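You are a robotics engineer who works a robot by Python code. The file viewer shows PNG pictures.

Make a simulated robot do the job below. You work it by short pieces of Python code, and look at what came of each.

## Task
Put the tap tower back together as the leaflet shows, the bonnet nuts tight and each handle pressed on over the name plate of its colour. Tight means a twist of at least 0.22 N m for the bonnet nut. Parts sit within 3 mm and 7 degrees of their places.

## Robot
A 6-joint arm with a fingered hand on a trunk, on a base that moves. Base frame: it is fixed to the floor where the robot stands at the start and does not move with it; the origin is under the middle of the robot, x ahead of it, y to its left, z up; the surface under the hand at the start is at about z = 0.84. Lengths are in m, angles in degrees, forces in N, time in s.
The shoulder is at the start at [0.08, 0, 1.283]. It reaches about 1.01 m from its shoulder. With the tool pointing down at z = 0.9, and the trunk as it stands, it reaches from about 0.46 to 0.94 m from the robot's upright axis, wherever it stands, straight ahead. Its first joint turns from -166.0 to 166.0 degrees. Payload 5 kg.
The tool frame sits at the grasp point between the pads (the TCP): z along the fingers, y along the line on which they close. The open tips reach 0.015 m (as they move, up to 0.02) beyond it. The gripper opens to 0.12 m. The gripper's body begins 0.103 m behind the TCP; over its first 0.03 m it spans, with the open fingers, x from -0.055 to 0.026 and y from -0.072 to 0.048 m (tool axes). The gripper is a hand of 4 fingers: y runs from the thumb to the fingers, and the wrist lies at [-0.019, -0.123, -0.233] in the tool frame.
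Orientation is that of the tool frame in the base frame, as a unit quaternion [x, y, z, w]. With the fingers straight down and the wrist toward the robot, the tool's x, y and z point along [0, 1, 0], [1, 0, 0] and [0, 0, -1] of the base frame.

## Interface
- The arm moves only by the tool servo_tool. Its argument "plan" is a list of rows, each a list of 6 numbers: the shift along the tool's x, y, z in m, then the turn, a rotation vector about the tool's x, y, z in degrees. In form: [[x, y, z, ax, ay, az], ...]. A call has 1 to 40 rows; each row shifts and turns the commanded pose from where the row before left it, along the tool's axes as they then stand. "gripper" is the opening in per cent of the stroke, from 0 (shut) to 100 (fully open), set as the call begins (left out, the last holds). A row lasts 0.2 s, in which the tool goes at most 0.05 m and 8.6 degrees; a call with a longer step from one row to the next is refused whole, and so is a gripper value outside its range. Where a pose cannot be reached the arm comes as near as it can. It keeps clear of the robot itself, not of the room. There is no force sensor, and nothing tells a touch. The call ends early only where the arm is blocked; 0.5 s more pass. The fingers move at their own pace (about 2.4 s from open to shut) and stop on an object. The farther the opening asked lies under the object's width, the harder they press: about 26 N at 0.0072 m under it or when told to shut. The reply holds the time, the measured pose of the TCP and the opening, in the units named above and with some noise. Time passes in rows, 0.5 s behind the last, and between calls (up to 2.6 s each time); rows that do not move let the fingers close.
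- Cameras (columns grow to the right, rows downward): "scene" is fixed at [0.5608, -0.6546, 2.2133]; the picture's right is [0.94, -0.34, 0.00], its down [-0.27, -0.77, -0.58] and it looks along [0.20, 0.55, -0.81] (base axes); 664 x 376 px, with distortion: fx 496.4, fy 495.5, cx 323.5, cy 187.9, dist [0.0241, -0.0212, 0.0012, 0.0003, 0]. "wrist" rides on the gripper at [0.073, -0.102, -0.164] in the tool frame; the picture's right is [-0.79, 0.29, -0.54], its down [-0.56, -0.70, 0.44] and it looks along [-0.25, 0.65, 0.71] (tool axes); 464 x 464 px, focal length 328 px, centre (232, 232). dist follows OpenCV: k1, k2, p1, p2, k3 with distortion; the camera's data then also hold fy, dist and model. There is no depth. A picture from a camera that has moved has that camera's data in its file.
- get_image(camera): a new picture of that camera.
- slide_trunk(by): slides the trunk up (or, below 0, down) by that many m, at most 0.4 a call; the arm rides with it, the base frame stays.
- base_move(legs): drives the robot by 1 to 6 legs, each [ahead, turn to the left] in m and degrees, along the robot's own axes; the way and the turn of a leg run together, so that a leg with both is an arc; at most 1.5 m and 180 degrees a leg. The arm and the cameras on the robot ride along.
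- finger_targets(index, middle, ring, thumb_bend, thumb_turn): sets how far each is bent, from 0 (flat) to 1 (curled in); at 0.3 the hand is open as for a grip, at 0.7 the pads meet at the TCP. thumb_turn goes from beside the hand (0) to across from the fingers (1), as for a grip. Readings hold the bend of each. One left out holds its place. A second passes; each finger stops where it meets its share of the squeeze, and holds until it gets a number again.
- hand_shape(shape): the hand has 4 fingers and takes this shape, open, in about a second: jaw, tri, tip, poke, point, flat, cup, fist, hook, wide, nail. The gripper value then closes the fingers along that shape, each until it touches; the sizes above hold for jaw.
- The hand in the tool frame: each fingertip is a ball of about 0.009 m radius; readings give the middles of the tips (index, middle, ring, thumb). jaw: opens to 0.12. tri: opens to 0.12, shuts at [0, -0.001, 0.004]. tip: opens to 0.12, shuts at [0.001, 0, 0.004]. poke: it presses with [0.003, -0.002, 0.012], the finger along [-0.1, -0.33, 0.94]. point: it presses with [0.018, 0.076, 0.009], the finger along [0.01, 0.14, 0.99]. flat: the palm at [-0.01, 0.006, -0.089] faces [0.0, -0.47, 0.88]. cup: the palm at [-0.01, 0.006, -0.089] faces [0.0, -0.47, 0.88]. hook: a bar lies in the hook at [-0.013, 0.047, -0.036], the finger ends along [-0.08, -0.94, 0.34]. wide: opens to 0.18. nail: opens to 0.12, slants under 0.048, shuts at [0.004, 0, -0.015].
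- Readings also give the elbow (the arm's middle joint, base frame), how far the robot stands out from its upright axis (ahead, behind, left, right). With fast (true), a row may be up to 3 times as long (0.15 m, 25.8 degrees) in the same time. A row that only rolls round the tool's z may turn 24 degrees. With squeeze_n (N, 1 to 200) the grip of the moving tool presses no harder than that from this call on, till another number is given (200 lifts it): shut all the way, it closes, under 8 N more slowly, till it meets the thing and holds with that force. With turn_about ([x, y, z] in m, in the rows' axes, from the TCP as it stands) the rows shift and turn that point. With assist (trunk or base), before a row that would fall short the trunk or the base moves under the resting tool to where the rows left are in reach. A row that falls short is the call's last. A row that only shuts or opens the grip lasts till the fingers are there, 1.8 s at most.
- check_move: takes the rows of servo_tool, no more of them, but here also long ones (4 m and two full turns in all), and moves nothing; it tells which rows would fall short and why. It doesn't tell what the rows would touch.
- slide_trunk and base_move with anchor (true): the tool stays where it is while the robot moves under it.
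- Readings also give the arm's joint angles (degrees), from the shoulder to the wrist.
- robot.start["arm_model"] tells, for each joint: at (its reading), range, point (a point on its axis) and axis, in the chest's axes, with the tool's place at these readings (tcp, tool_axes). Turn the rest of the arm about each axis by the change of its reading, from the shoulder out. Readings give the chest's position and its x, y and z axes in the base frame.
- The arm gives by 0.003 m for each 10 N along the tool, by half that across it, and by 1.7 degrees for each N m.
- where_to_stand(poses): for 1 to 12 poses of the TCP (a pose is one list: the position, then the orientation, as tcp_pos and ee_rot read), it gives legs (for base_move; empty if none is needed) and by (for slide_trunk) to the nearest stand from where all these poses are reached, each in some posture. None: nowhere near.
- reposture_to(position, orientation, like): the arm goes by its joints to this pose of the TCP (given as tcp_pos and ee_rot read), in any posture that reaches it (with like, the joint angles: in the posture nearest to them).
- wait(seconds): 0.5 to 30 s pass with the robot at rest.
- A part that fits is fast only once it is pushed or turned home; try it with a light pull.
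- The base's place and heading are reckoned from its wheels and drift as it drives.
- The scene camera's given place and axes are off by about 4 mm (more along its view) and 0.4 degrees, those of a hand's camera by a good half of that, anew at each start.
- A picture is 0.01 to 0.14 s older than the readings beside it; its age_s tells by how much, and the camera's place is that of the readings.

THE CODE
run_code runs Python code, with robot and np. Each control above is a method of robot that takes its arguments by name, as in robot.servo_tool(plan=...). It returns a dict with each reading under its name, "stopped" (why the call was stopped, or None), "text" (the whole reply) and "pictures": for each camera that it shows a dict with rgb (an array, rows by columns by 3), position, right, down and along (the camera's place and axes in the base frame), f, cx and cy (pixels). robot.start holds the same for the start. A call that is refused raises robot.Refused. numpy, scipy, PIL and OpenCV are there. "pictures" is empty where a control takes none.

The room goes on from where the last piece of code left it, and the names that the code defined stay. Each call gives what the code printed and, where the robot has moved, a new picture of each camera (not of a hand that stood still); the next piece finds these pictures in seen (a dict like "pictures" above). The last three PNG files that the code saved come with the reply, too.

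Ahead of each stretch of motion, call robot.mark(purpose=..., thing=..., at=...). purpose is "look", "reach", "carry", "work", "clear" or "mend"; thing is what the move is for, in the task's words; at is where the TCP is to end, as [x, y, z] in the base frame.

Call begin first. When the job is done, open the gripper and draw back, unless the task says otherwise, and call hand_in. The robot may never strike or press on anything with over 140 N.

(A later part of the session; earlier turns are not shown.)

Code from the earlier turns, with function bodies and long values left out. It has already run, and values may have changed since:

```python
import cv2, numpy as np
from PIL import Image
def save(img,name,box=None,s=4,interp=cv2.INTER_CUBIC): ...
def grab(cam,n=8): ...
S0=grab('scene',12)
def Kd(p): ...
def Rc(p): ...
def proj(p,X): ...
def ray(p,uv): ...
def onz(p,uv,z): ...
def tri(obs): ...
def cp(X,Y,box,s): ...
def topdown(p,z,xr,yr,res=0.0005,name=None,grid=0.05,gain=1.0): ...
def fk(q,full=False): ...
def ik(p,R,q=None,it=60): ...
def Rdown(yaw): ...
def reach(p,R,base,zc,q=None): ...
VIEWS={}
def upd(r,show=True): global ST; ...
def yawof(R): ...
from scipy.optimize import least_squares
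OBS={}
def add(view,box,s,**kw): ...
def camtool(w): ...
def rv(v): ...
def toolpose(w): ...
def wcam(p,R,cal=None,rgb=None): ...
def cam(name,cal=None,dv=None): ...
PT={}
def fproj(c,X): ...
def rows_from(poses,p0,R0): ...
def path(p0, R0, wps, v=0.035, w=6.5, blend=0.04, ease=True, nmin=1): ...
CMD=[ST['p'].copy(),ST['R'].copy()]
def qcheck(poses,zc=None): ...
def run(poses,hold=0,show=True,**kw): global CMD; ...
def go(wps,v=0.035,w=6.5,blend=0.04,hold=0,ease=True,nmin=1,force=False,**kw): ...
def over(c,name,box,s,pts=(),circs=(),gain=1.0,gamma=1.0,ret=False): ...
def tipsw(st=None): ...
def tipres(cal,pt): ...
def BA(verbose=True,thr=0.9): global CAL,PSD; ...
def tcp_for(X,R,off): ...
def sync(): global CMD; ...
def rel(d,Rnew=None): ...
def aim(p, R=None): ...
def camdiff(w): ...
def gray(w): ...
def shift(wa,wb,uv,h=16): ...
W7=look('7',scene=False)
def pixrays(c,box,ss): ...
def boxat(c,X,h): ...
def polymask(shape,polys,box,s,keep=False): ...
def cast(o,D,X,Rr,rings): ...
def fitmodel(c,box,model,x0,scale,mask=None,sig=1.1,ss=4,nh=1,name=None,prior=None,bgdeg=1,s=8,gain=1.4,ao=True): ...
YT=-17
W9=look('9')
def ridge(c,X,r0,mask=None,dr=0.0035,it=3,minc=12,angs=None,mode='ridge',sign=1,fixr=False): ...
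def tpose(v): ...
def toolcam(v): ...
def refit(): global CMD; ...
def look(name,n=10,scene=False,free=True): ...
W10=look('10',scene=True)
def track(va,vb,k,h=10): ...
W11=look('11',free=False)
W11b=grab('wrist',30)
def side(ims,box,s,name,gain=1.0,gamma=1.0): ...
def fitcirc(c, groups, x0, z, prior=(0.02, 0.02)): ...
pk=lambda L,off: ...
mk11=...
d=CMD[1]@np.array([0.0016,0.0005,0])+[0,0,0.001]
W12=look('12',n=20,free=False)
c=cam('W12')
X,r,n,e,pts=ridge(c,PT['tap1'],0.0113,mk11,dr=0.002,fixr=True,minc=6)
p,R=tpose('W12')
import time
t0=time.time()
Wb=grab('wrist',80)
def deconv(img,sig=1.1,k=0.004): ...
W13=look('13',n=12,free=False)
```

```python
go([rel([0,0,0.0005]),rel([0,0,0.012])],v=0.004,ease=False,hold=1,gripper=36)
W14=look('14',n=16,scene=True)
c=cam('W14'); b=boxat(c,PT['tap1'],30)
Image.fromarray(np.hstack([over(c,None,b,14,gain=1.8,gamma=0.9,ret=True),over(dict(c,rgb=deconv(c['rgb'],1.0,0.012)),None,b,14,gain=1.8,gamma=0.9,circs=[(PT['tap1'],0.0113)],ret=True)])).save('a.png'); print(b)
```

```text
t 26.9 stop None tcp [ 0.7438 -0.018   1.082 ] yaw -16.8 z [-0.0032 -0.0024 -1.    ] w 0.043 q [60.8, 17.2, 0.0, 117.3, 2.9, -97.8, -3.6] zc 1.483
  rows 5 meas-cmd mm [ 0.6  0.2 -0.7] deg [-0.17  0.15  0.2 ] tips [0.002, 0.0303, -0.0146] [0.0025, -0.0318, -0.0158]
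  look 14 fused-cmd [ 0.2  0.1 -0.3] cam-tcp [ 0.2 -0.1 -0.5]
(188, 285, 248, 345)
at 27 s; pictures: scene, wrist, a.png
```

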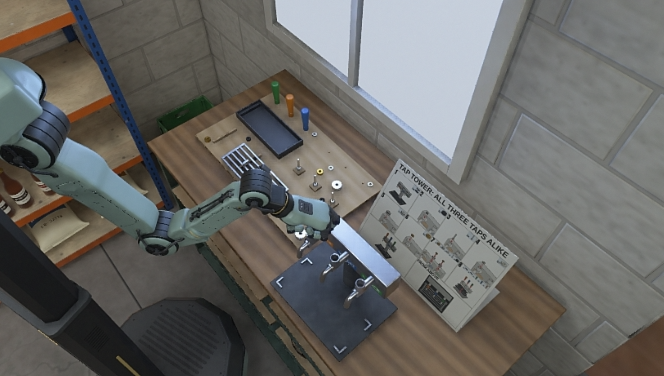

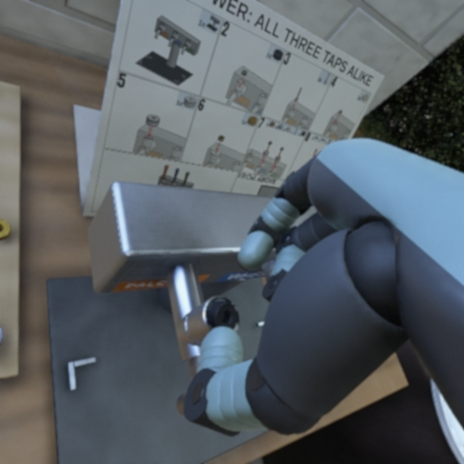

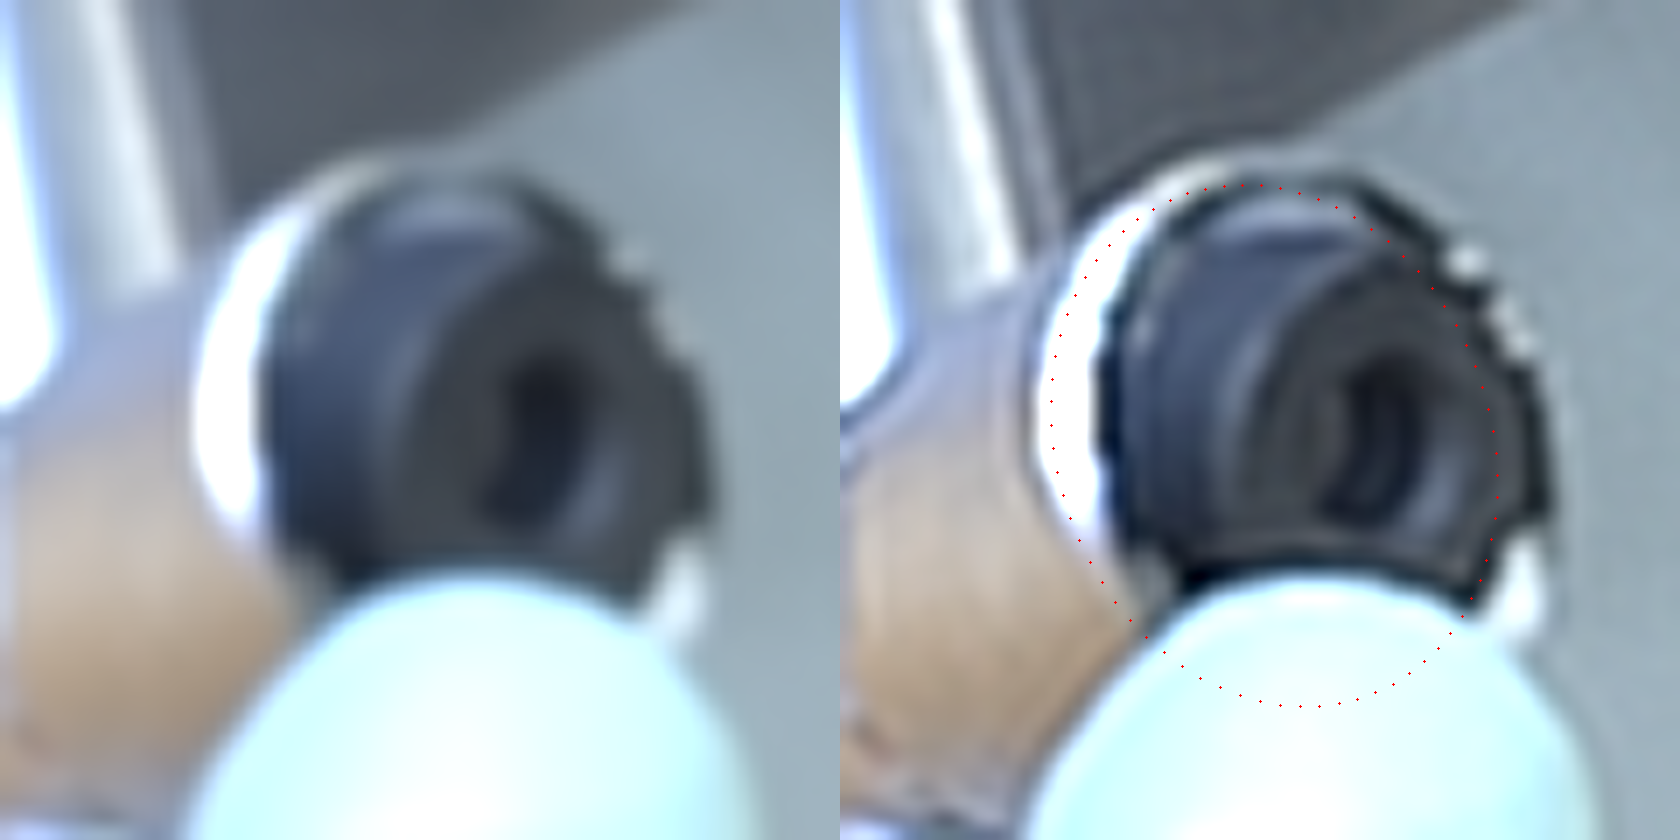

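```python
def circres(c,X,Rr,groups):
    th=np.linspace(0,2*np.pi,720,endpoint=False); out=[]
    for uvs,r,h in groups:
        cu=fproj(c,X+np.c_[r*np.cos(th),r*np.sin(th),h+0*th]@Rr.T)
        for u in uvs:
            k=np.linalg.norm(cu-u,axis=1).argmin(); t=cu[(k+1)%720]-cu[k-1]; n=np.array([t[1],-t[0]])/np.linalg.norm(t); out.append((u-cu[k])@n)
    return np.array(out)
pk=lambda L,B,s: [np.array(cp(a,b,B,s)) for a,b in L]
B=(188,285); c=cam('W14'); zt=PT['tap1'][2]
rim=pk([(350,180),(275,235),(235,320),(228,420),(238,510),(305,585),(625,260),(672,330),(685,570),(665,625),(450,158)],B,14)
s=least_squares(lambda x:circres(c,np.r_[x[:2]/1000,zt],np.eye(3),[(rim,x[2]/1000,0)]),[737.4,-14.6,11.3],jac='3-point'); print('rim',s.x,s.fun.round(1)); RC=np.r_[s.x[:2]/1000,zt]; rr=s.x[2]/1000
top=pk([(560,255),(500,285),(450,340),(415,410),(400,480),(405,540),(668,520),(640,590)],B,14)
hole=pk([(545,350),(490,400),(470,490),(500,540),(570,550),(622,480),(612,390)],B,14)
bot=pk([(420,240),(360,290),(320,360),(300,440),(305,520)],B,14)
ims=[]
for dz in (0.001,):
    f=lambda x:circres(c,np.r_[x[:2]/1000,zt+dz],rv(np.radians([x[2],x[3],0])),[(top,0.0081,0.003),(hole,0.0042,0.003),(bot,0.0086,-0.003)])
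    s=least_squares(f,[737.4,-14.6,15,0],jac='3-point'); print(dz,s.x,np.sqrt(np.mean(s.fun**2)),'off',s.x[:2]-RC[:2]*1000)
    X=np.r_[s.x[:2]/1000,zt+dz]; Rr=rv(np.radians([s.x[2],s.x[3],0]))
    over(c,'a.png',(188,285,248,345),16,circs=[(X+Rr[:,2]*0.003,0.0081,Rr),(X-Rr[:,2]*0.003,0.0086,Rr),(X+Rr[:,2]*0.003,0.0042,Rr),(RC,rr),(RC,0.0097)],gain=1.8,gamma=0.9)
print('normal',Rr[:,2],'view',ray(c,fproj(c,X)))
over(cam('S14'),'b.png',(295,215,330,250),24,circs=[(RC,rr),(X+Rr[:,2]*0.003,0.0081,Rr)],gain=1.3,gamma=0.8)
```

```text
rim [738.2796 -16.1594  12.1077] [ 0.3 -0.2 -0.2 -0.1 -0.8  1.   0.1 -0.1  0.1 -0.3  0. ]
0.001 [737.5789 -17.1802  12.7766 -20.8796] 0.34023150827775567 off [-0.7007 -1.0208]
normal [-0.3534 -0.2163  0.9101] view [[ 0.3218 -0.4795 -0.8164]]
at 27 s; pictures: a.png, b.png
```

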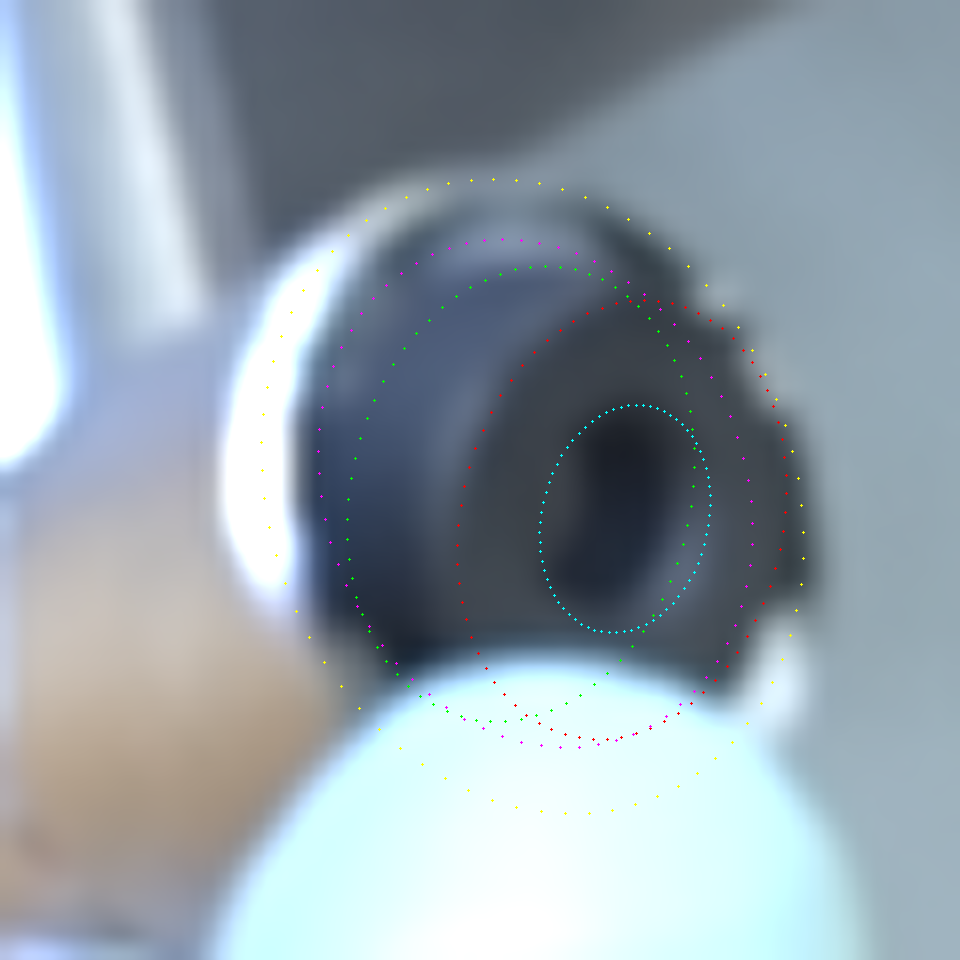

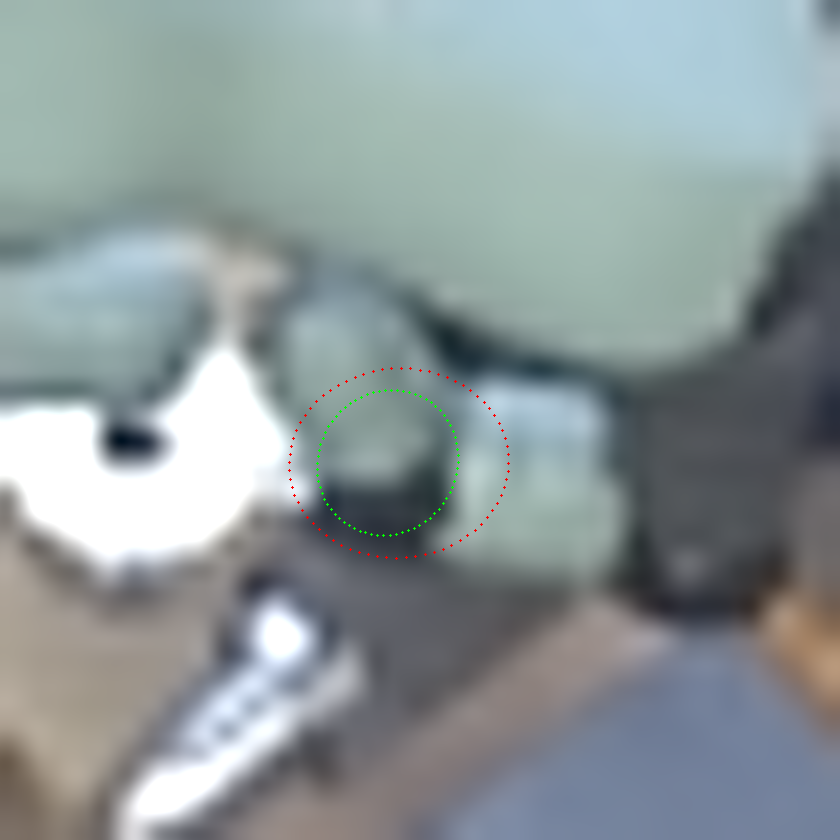

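```python
TAP1=np.array([0.7381,-0.0159,1.076])
R=Rdown(YT); POKE=np.array([0.003,-0.002,0.012])
p=tcp_for(TAP1+[0,0,0.02],R,POKE)
robot.mark(purpose='mend',thing='seal stuck tilted in the orange tap',at=[float(a) for a in tcp_for(TAP1,R,POKE)])
go([(p,R)],v=0.015)
r=upd(robot.hand_shape(shape='poke')); print(ST['fingertips'],ST['bend'])
W15=look('15',n=16,scene=True); c=cam('W15'); b=boxat(c,TAP1+[0,0,0.012],45); T=tipsw(); print(b)
over(c,'a.png',b,12,gain=1.6,gamma=0.9,pts=[T[0]],circs=[(TAP1,0.013)])
over(cam('S15'),'b.png',(295,215,330,250),24,circs=[(TAP1,0.013)],gain=1.3,gamma=0.8)
```

```text
t 28.1 stop None tcp [ 0.7401 -0.0205  1.1096] yaw -16.8 z [-0.0032 -0.0024 -1.    ] w 0.043 q [61.1, 19.3, 0.0, 119.6, 3.2, -102.1, -3.6] zc 1.483
  rows 4 meas-cmd mm [ 1.  -1.1  1.6] deg [-0.14  0.18  0.17] tips [0.002, 0.0303, -0.0146] [0.0025, -0.0318, -0.0158]
t 29.7 stop None tcp [ 0.7399 -0.0204  1.1094] yaw -16.7 z [-0.0032 -0.0024 -1.    ] w 0.0002 q [61.1, 19.3, 0.0, 119.6, 3.2, -102.1, -3.6] zc 1.483
[[0.0031, 0.0079, 0.0051], [-0.0114, -0.0037, -0.0489], [-0.0335, -0.0088, -0.0623], [0.0118, -0.0002, -0.0474]] [0.66, 0.9, 0.93, 1.0, 0.96]
  look 15 fused-cmd [ 0.1 -0.1  0.5] cam-tcp [-1.   1.9 -0.3]
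(162, 268, 252, 358)
at 30 s; pictures: scene, wrist, a.png, b.png
```

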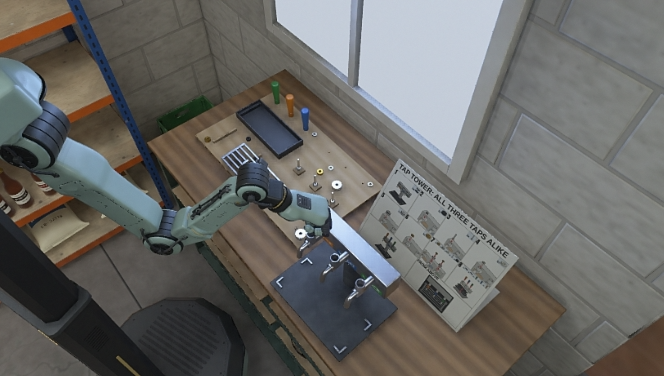

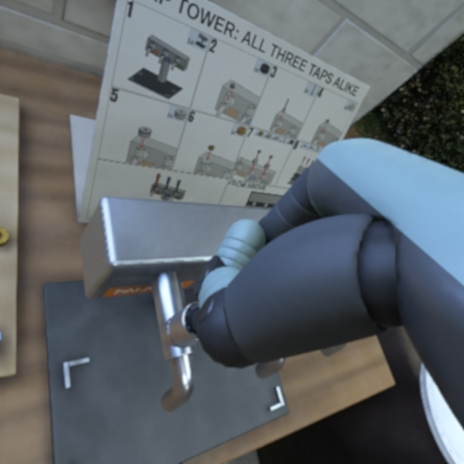

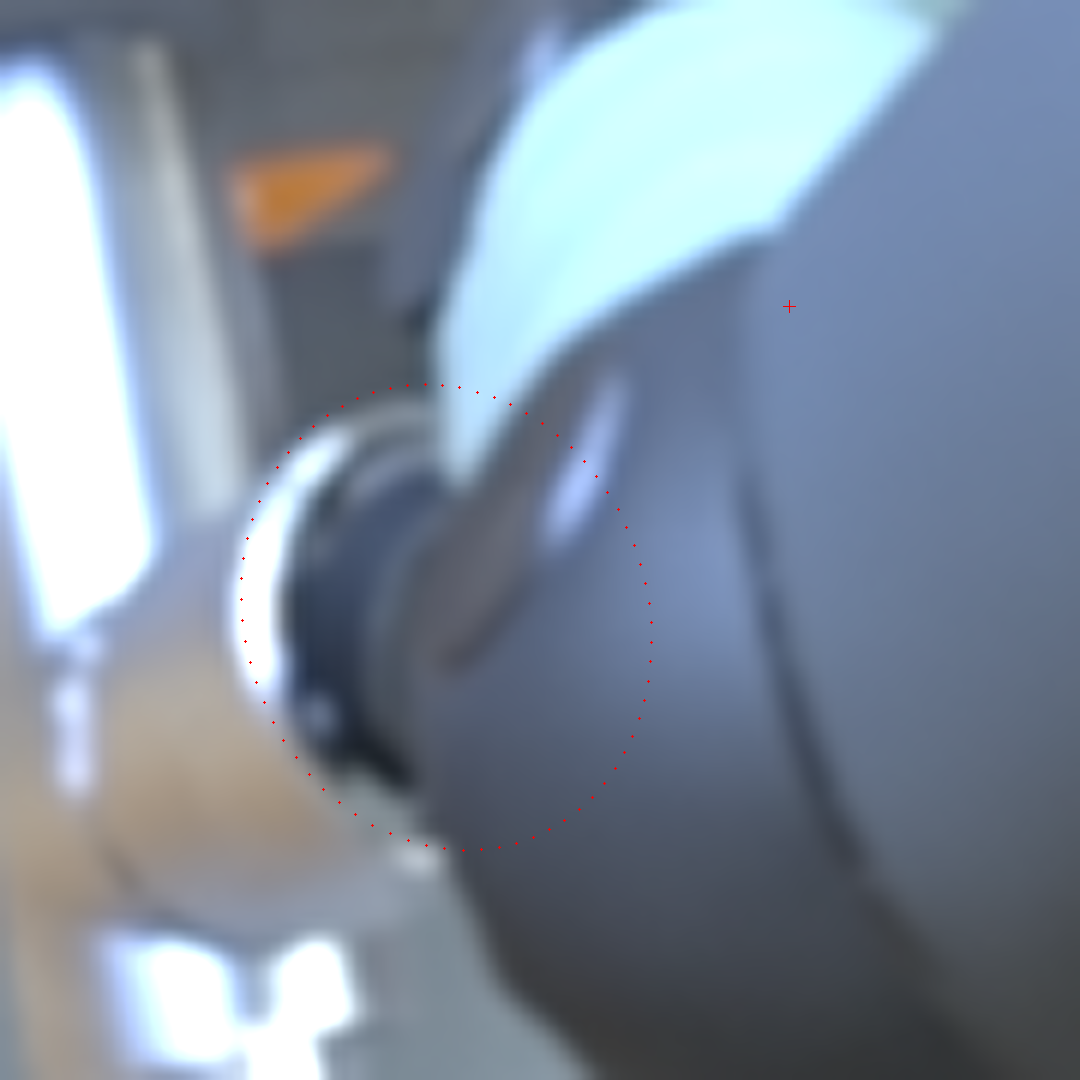

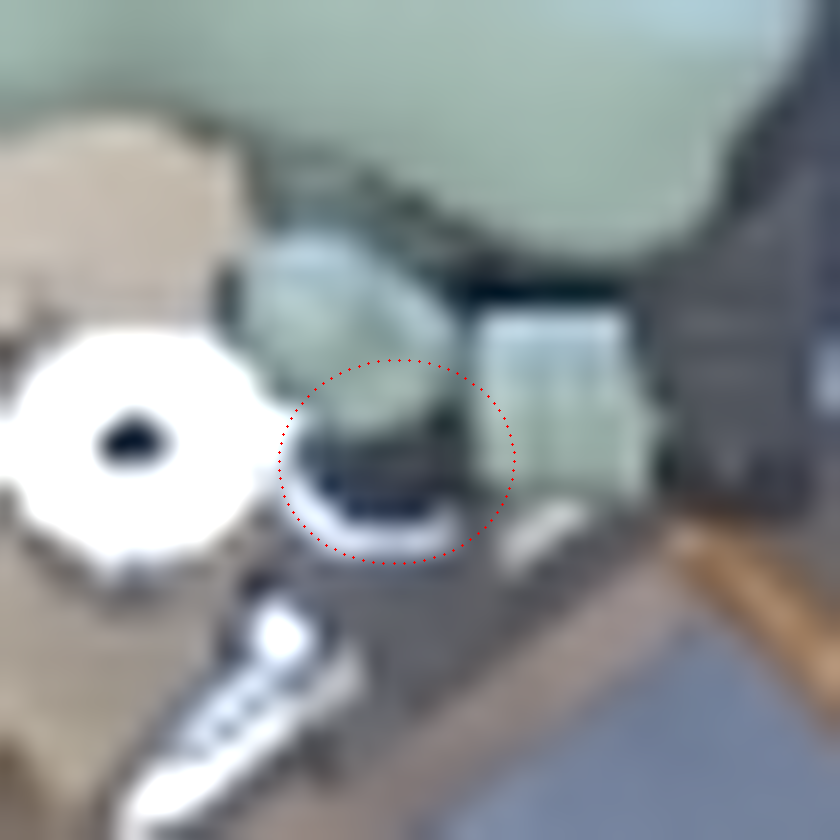

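```python
r=upd(robot.finger_targets(thumb_bend=0.3)); print(ST['fingertips'],ST['bend'])
W16=look('16',n=16); c=cam('W16'); b=(170,255,260,355); p,R=tpose('W16'); T0=p+R@np.array(ST['fingertips'][0])
over(c,'a.png',b,12,gain=1.6,gamma=0.9,pts=[T0],circs=[(TAP1,0.013)])
print(T0-TAP1)
```

```text
t 31.0 stop None tcp [ 0.7401 -0.0204  1.1092] yaw -16.8 z [-0.0032 -0.0024 -1.    ] w 0.0319 q [61.1, 19.3, 0.0, 119.5, 3.2, -102.1, -3.6] zc 1.483
[[0.0035, 0.0049, 0.0051], [-0.0106, -0.0058, -0.0558], [-0.0332, -0.0074, -0.0654], [0.0095, -0.0023, -0.0412]] [0.69, 0.93, 0.95, 1.0, 0.99]
  look 16 fused-cmd [ 0.1 -0.1  0.3] cam-tcp [-1.   1.7 -0.2]
[ 0.0071 -0.0016  0.0277]
at 31 s; pictures: scene, wrist, a.png
```

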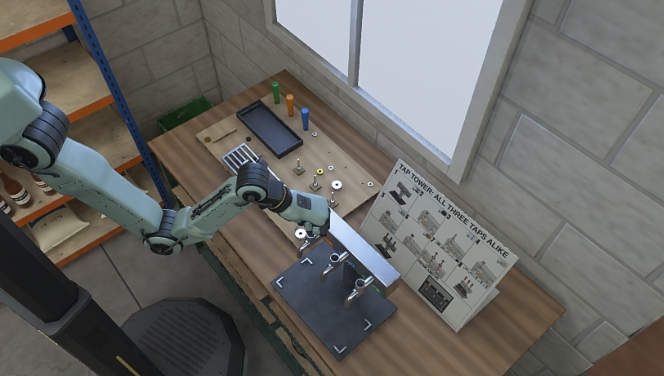

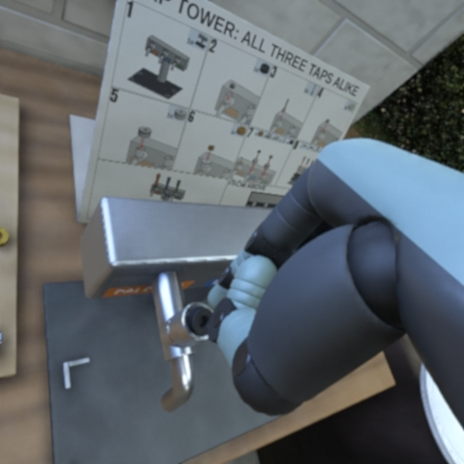

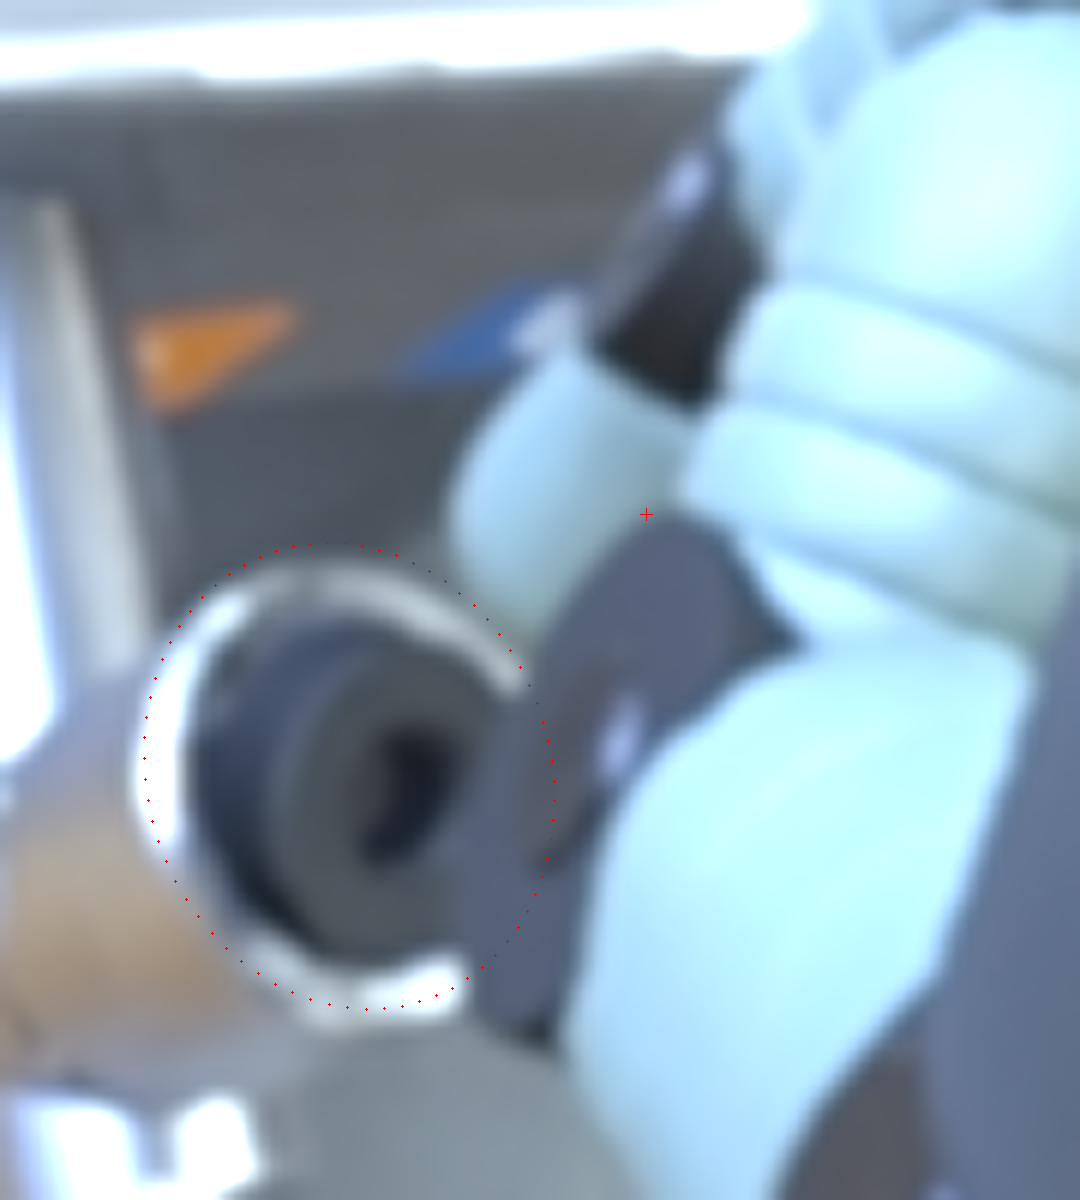

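```python
w=grab('wrist',12); print(w['r'],w['position'],W16['position'])
side([W15['rgb'],W16['rgb'],w['rgb']],(170,255,260,355),6,'a.png',gain=1.6,gamma=0.9)
save(w['rgb'],'b.png',None,2)
```

```text
{'stopped': None, 'text': 'taken', 'taken': ''} [0.6634 0.0811 1.2732] [0.6634 0.0811 1.2732]
at 31 s; pictures: a.png, b.png
```

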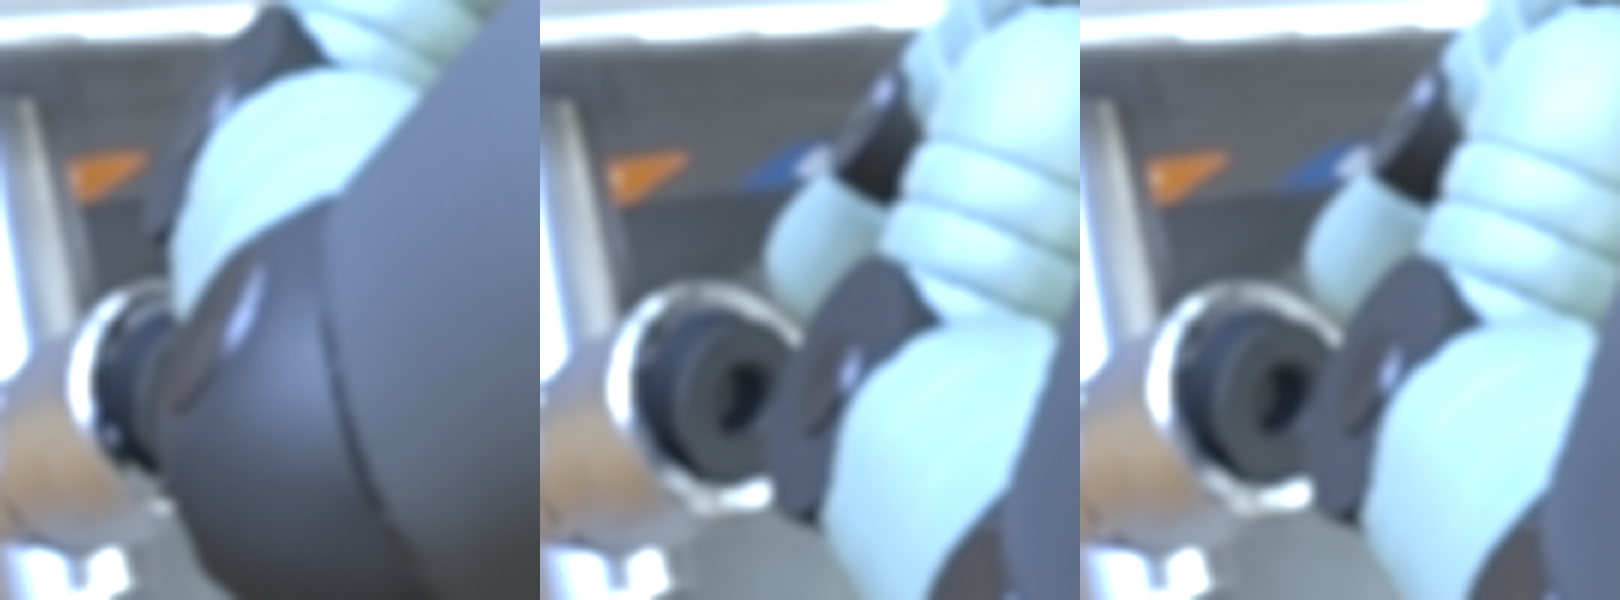

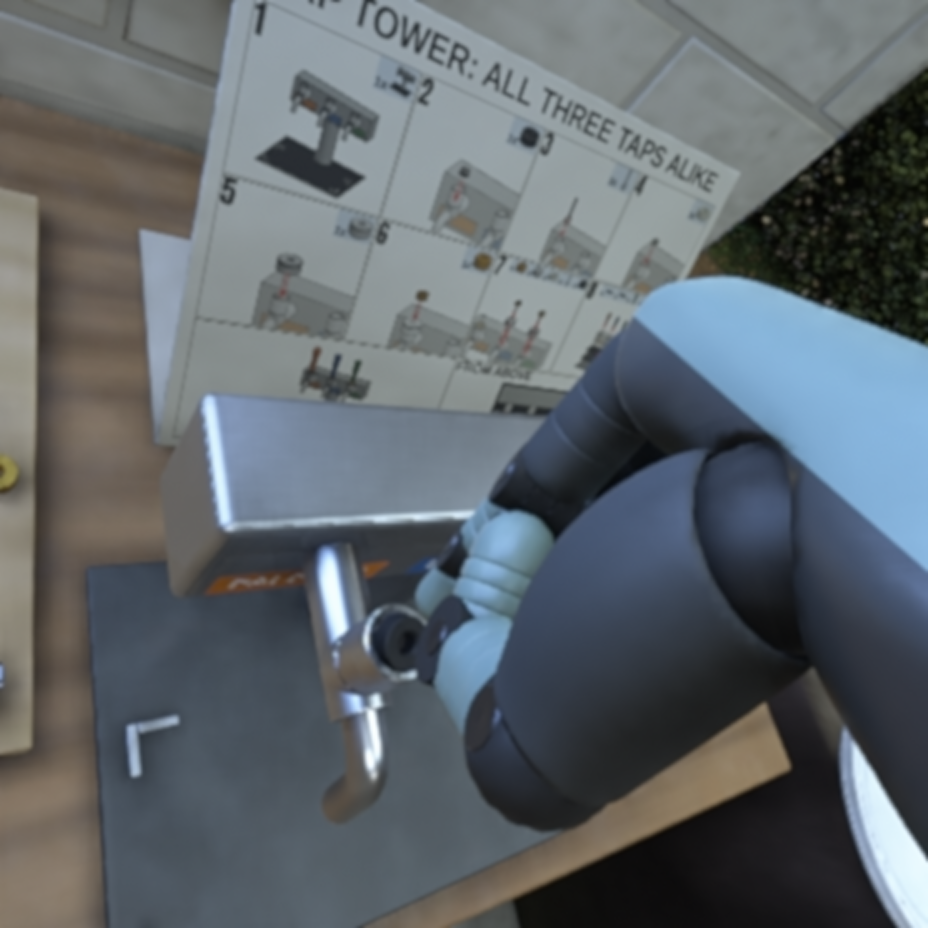

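```python
W16['rgb']=(W16['rgb']*16+w['rgb']*12)/28
c=cam('W16'); B=(178,296); bx=(178,296,222,346)
Image.fromarray(np.hstack([over(c,None,bx,18,gain=1.0,gamma=0.8,ret=True),over(dict(c,rgb=deconv(c['rgb'],1.0,0.01)),None,bx,18,gain=1.2,gamma=0.8,ret=True)])).save('a.png')
```

```text
at 31 s; pictures: a.png
```

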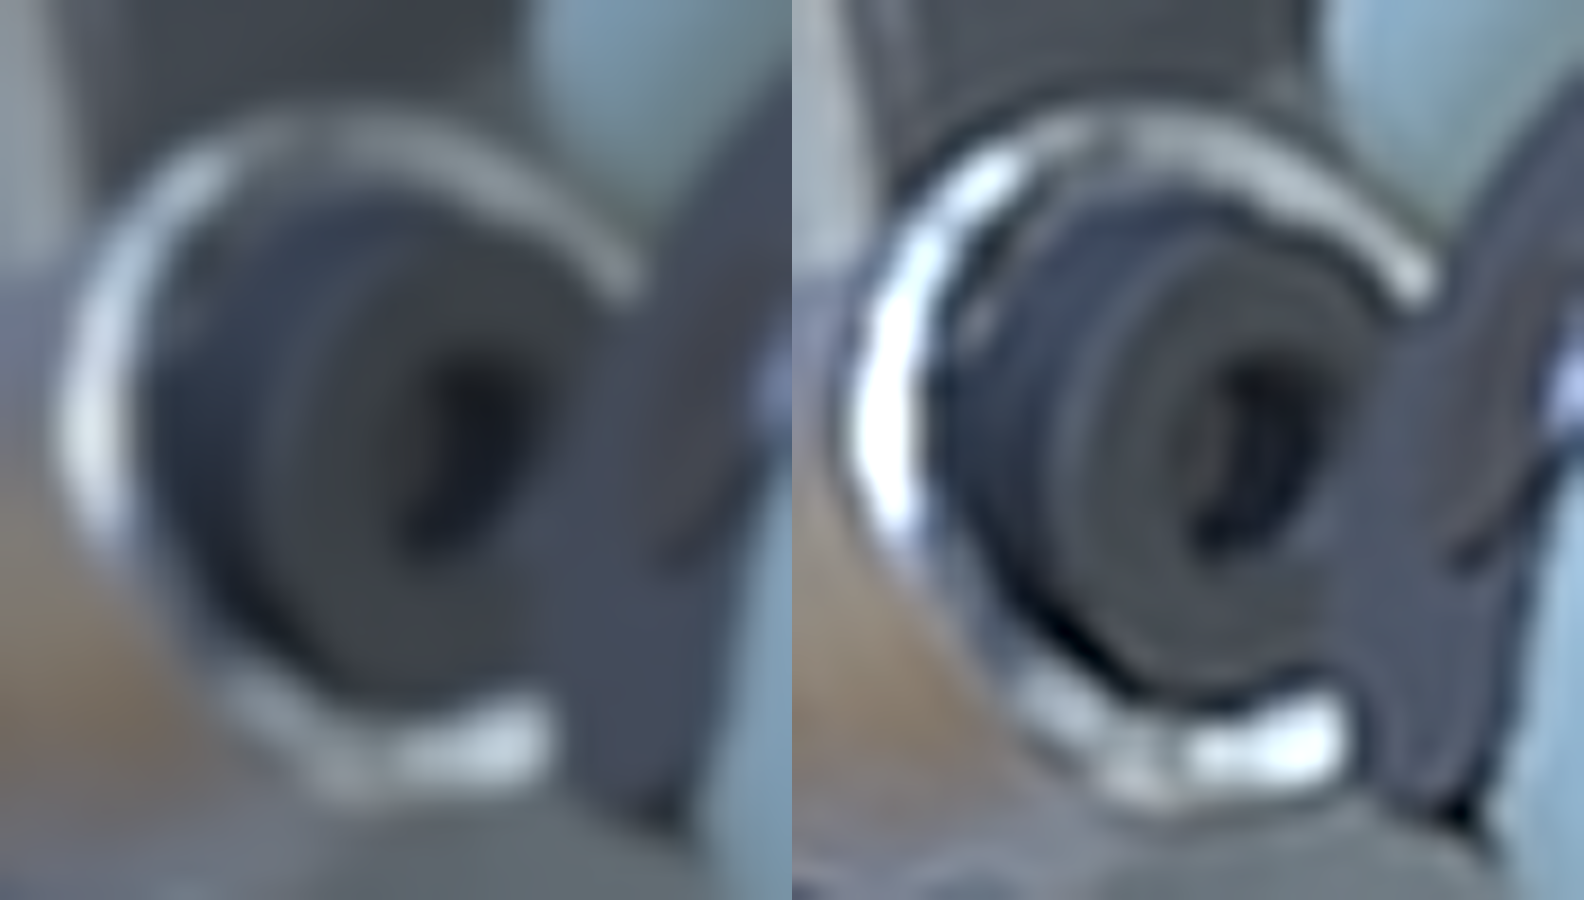

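```python
ro=pk([(58,430),(92,270),(170,160),(330,103),(480,132),(600,215),(540,785),(420,798),(200,680),(110,570)],B,18)
ri=pk([(140,400),(165,270),(240,182),(400,182),(520,228),(520,692),(400,712),(310,685),(180,560)],B,18)
s=least_squares(lambda x:circres(c,np.r_[x[:2]/1000,zt],np.eye(3),[(ro,x[2]/1000,0),(ri,x[3]/1000,0)]),[738,-16,13,10],jac='3-point'); print('rim',s.x,s.fun.round(1)); RC=np.r_[s.x[:2]/1000,zt]; rr=s.x[2:]/1000
top=pk([(420,245),(330,320),(275,440),(275,560),(330,665),(400,700),(520,680),(520,240),(590,300)],B,18)
hole=pk([(480,350),(400,400),(375,480),(410,565),(470,565)],B,18); bot=pk([(350,195),(260,235),(195,320)],B,18)
for dz in (0.002,-0.002,0.0):
    f=lambda x:circres(c,np.r_[x[:2]/1000,zt+dz],rv(np.radians([x[2],x[3],0])),[(top,x[4]/1000,0.003),(hole,x[5]/1000,0.003),(bot,x[4]/1000,-0.003)])
    s=least_squares(f,[737.4,-16,15,-20,8.6,4.2],jac='3-point'); print(dz,s.x,np.sqrt(np.mean(s.fun**2)),'off',s.x[:2]-RC[:2]*1000)
X=np.r_[s.x[:2]/1000,zt+dz]; Rr=rv(np.radians([s.x[2],s.x[3],0])); print(Rr[:,2])
over(c,'a.png',bx,18,circs=[(X+Rr[:,2]*0.003,s.x[4]/1000,Rr),(X-Rr[:,2]*0.003,s.x[4]/1000,Rr),(X+Rr[:,2]*0.003,s.x[5]/1000,Rr),(RC,rr[0]),(RC,rr[1])],gain=1.4,gamma=0.8)
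p,R=tpose('W16'); print('ball-bore',p+R@np.array(ST['fingertips'][0])-RC, R.T@(p+R@np.array(ST['fingertips'][0])-RC))
```

```text
rim [737.4367 -16.0287  13.0783  10.2924] [-0.7 -0.3 -0.1  0.6  0.5 -0.2 -1.1 -0.1  1.2  0.4 -0.  -0.6 -0.9  0.8  0.1 -0.3  0.3  0.5  0.2]
0.002 [736.2021 -15.4025  19.2731 -17.8731   8.6968   3.9381] 0.3485090076705872 off [-1.2346  0.6262]
-0.002 [737.6218 -17.3976  19.5096 -17.6976   8.8956   4.0206] 0.36831879282453206 off [ 0.1851 -1.3689]
0.0 [736.9113 -16.3987  19.4044 -17.7759   8.7965   3.9794] 0.35835927766499476 off [-0.5255 -0.3701]
[-0.2995 -0.3269  0.8964]
ball-bore [ 0.0077 -0.0015  0.0277] [ 0.0008  0.0077 -0.0277]
at 31 s; pictures: a.png
```

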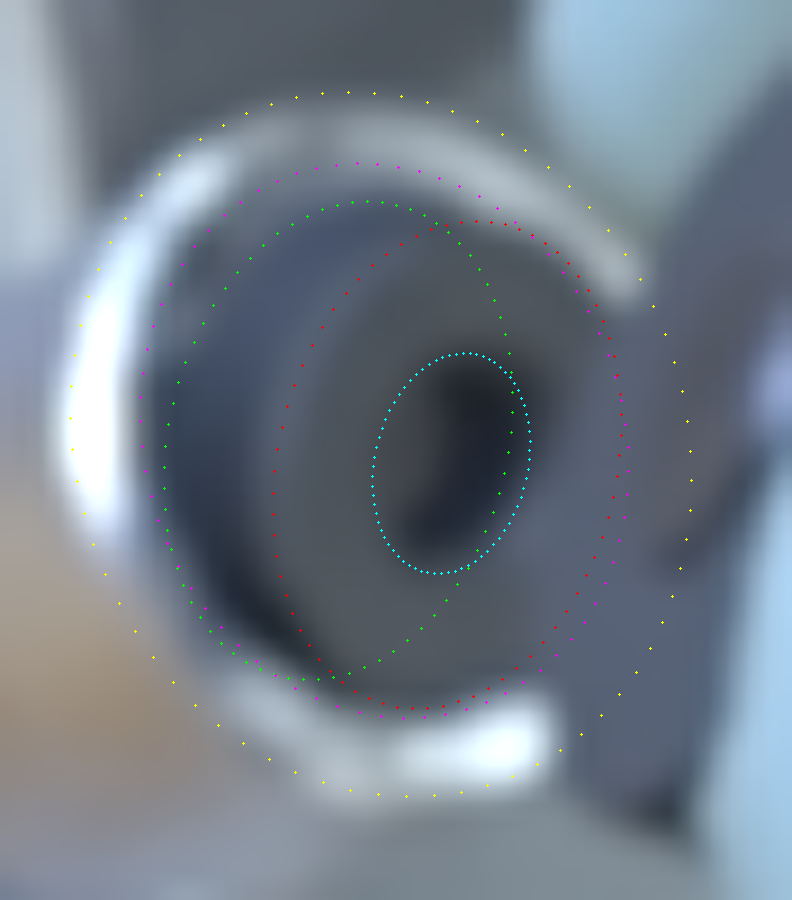

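```python
TAP1=RC.copy(); ball=p+R@np.array(ST['fingertips'][0])
tgt=TAP1+[0.001,0.0011,0]
d1=tgt+[0,0,0.019]-ball; d2=tgt+[0,0,0.007]-ball
poses=path(*CMD,[rel(d1)],v=0.005,ease=False); poses+=path(*poses[-1],[rel(d2)],v=0.003,ease=False)
run(poses,hold=0); print(ST['fingertips'],ST['bend'])
W17=look('17',n=12,free=False); c=cam('W17'); p,R=tpose('W17'); T0=p+R@np.array(ST['fingertips'][0]); print(T0-TAP1)
over(c,'a.png',(170,255,260,355),11,gain=1.6,gamma=0.9,pts=[T0],circs=[(TAP1,0.013)])
```

```text
t 33.1 stop None tcp [ 0.7318 -0.0159  1.0878] yaw -16.8 z [-0.0032 -0.0024 -1.    ] w 0.0225 q [61.1, 16.4, 0.0, 119.7, 3.1, -99.4, -3.8] zc 1.483
  rows 8 meas-cmd mm [-0.8  0.8 -0.1] deg [-0.09  0.14  0.15] tips [0.0033, 0.004, 0.0044] [0.0073, -0.005, -0.0314]
[[0.0033, 0.004, 0.0044], [-0.0106, -0.0058, -0.0558], [-0.0332, -0.0074, -0.0654], [0.0073, -0.005, -0.0314]] [0.69, 0.93, 0.95, 1.0, 1.0]
  look 17 fused-cmd [-0.5  0.8 -0.1] cam-tcp [ 0.7 -0.  -0. ]
[-0.0005  0.0021  0.0074]
at 33 s; pictures: scene, wrist, a.png
```

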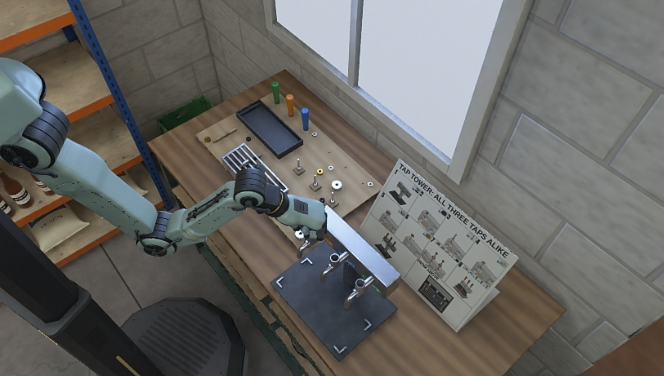

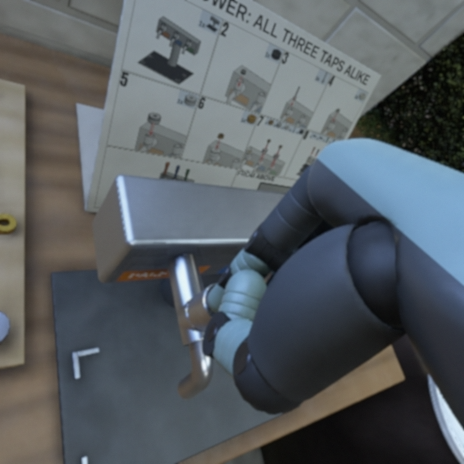

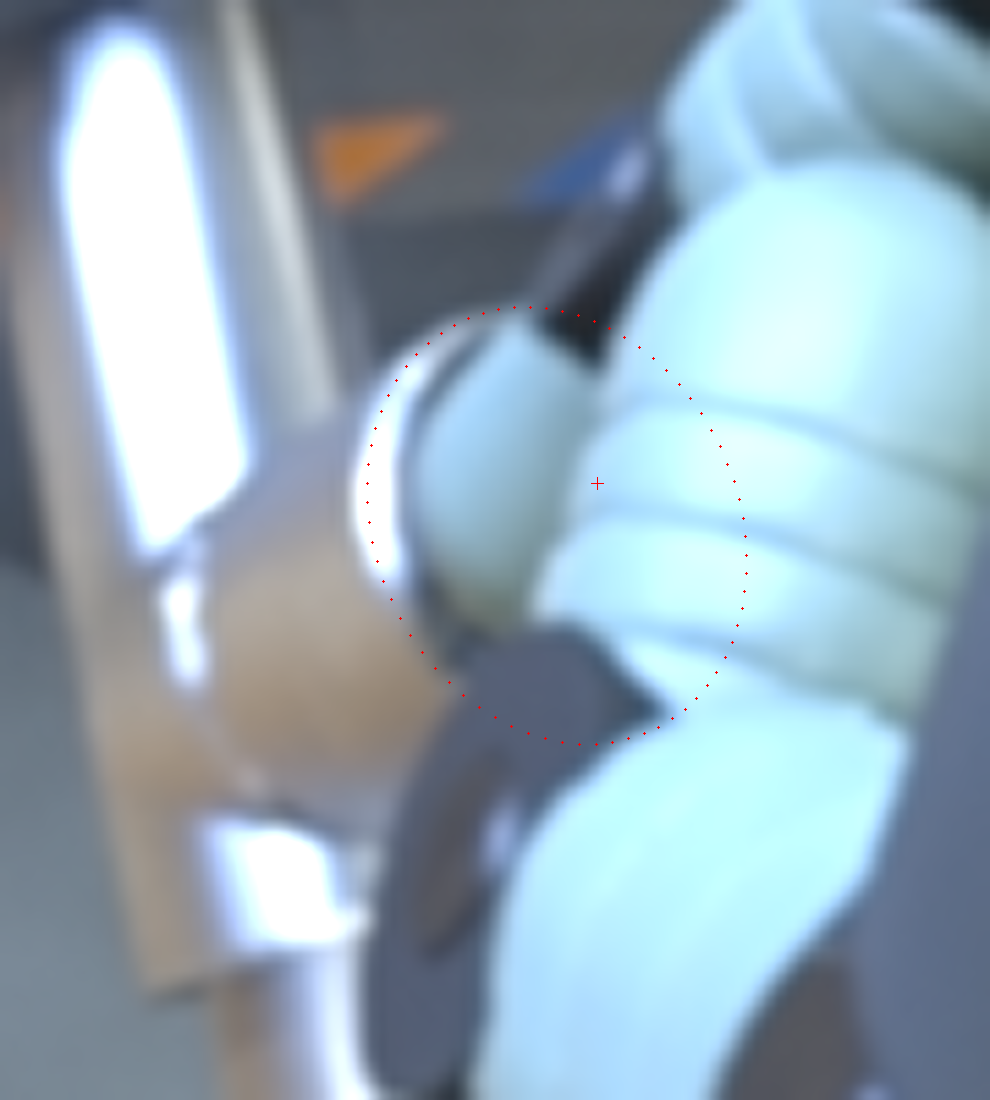

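```python
robot.mark(purpose='clear',thing='seal in the orange tap',at=[0.75,-0.01,1.17])
go([rel([0,0,0.02]),((0.755,-0.02,1.165),Rdown(-15))],v=0.02,blend=0.01,hold=1)
W18=look('18',n=20,scene=True); c=cam('W18'); b=boxat(c,TAP1,24); print(b,ray(c,fproj(c,TAP1)))
Image.fromarray(np.hstack([over(c,None,b,17,gain=1.8,gamma=0.8,ret=True),over(dict(c,rgb=deconv(c['rgb'],1.0,0.012)),None,b,17,gain=2.2,gamma=0.8,circs=[(TAP1,0.013)],ret=True)])).save('a.png')
side([S0['rgb'],VIEWS['S18']['rgb']],(298,221,324,247),24,'b.png',gain=2,gamma=0.8)
```

```text
t 35.2 stop None tcp [ 0.754  -0.0189  1.1652] yaw -15.0 z [ 0.0007  0.0056 -1.    ] w 0.0099 q [61.2, 26.6, 0.0, 119.6, 4.9, -109.3, -4.0] zc 1.483
  rows 8 meas-cmd mm [-1.   1.1  0.2] deg [ 0.32 -0.04  0.05] tips [0.0031, 0.0017, 0.004] [0.0128, -0.0116, -0.015]
  look 18 fused-cmd [-0.2  0.2  0. ] cam-tcp [ 0.9 -1.4 -0.4]
(138, 333, 186, 381) [[ 0.2159 -0.3363 -0.9167]]
at 35 s; pictures: scene, wrist, a.png, b.png
```

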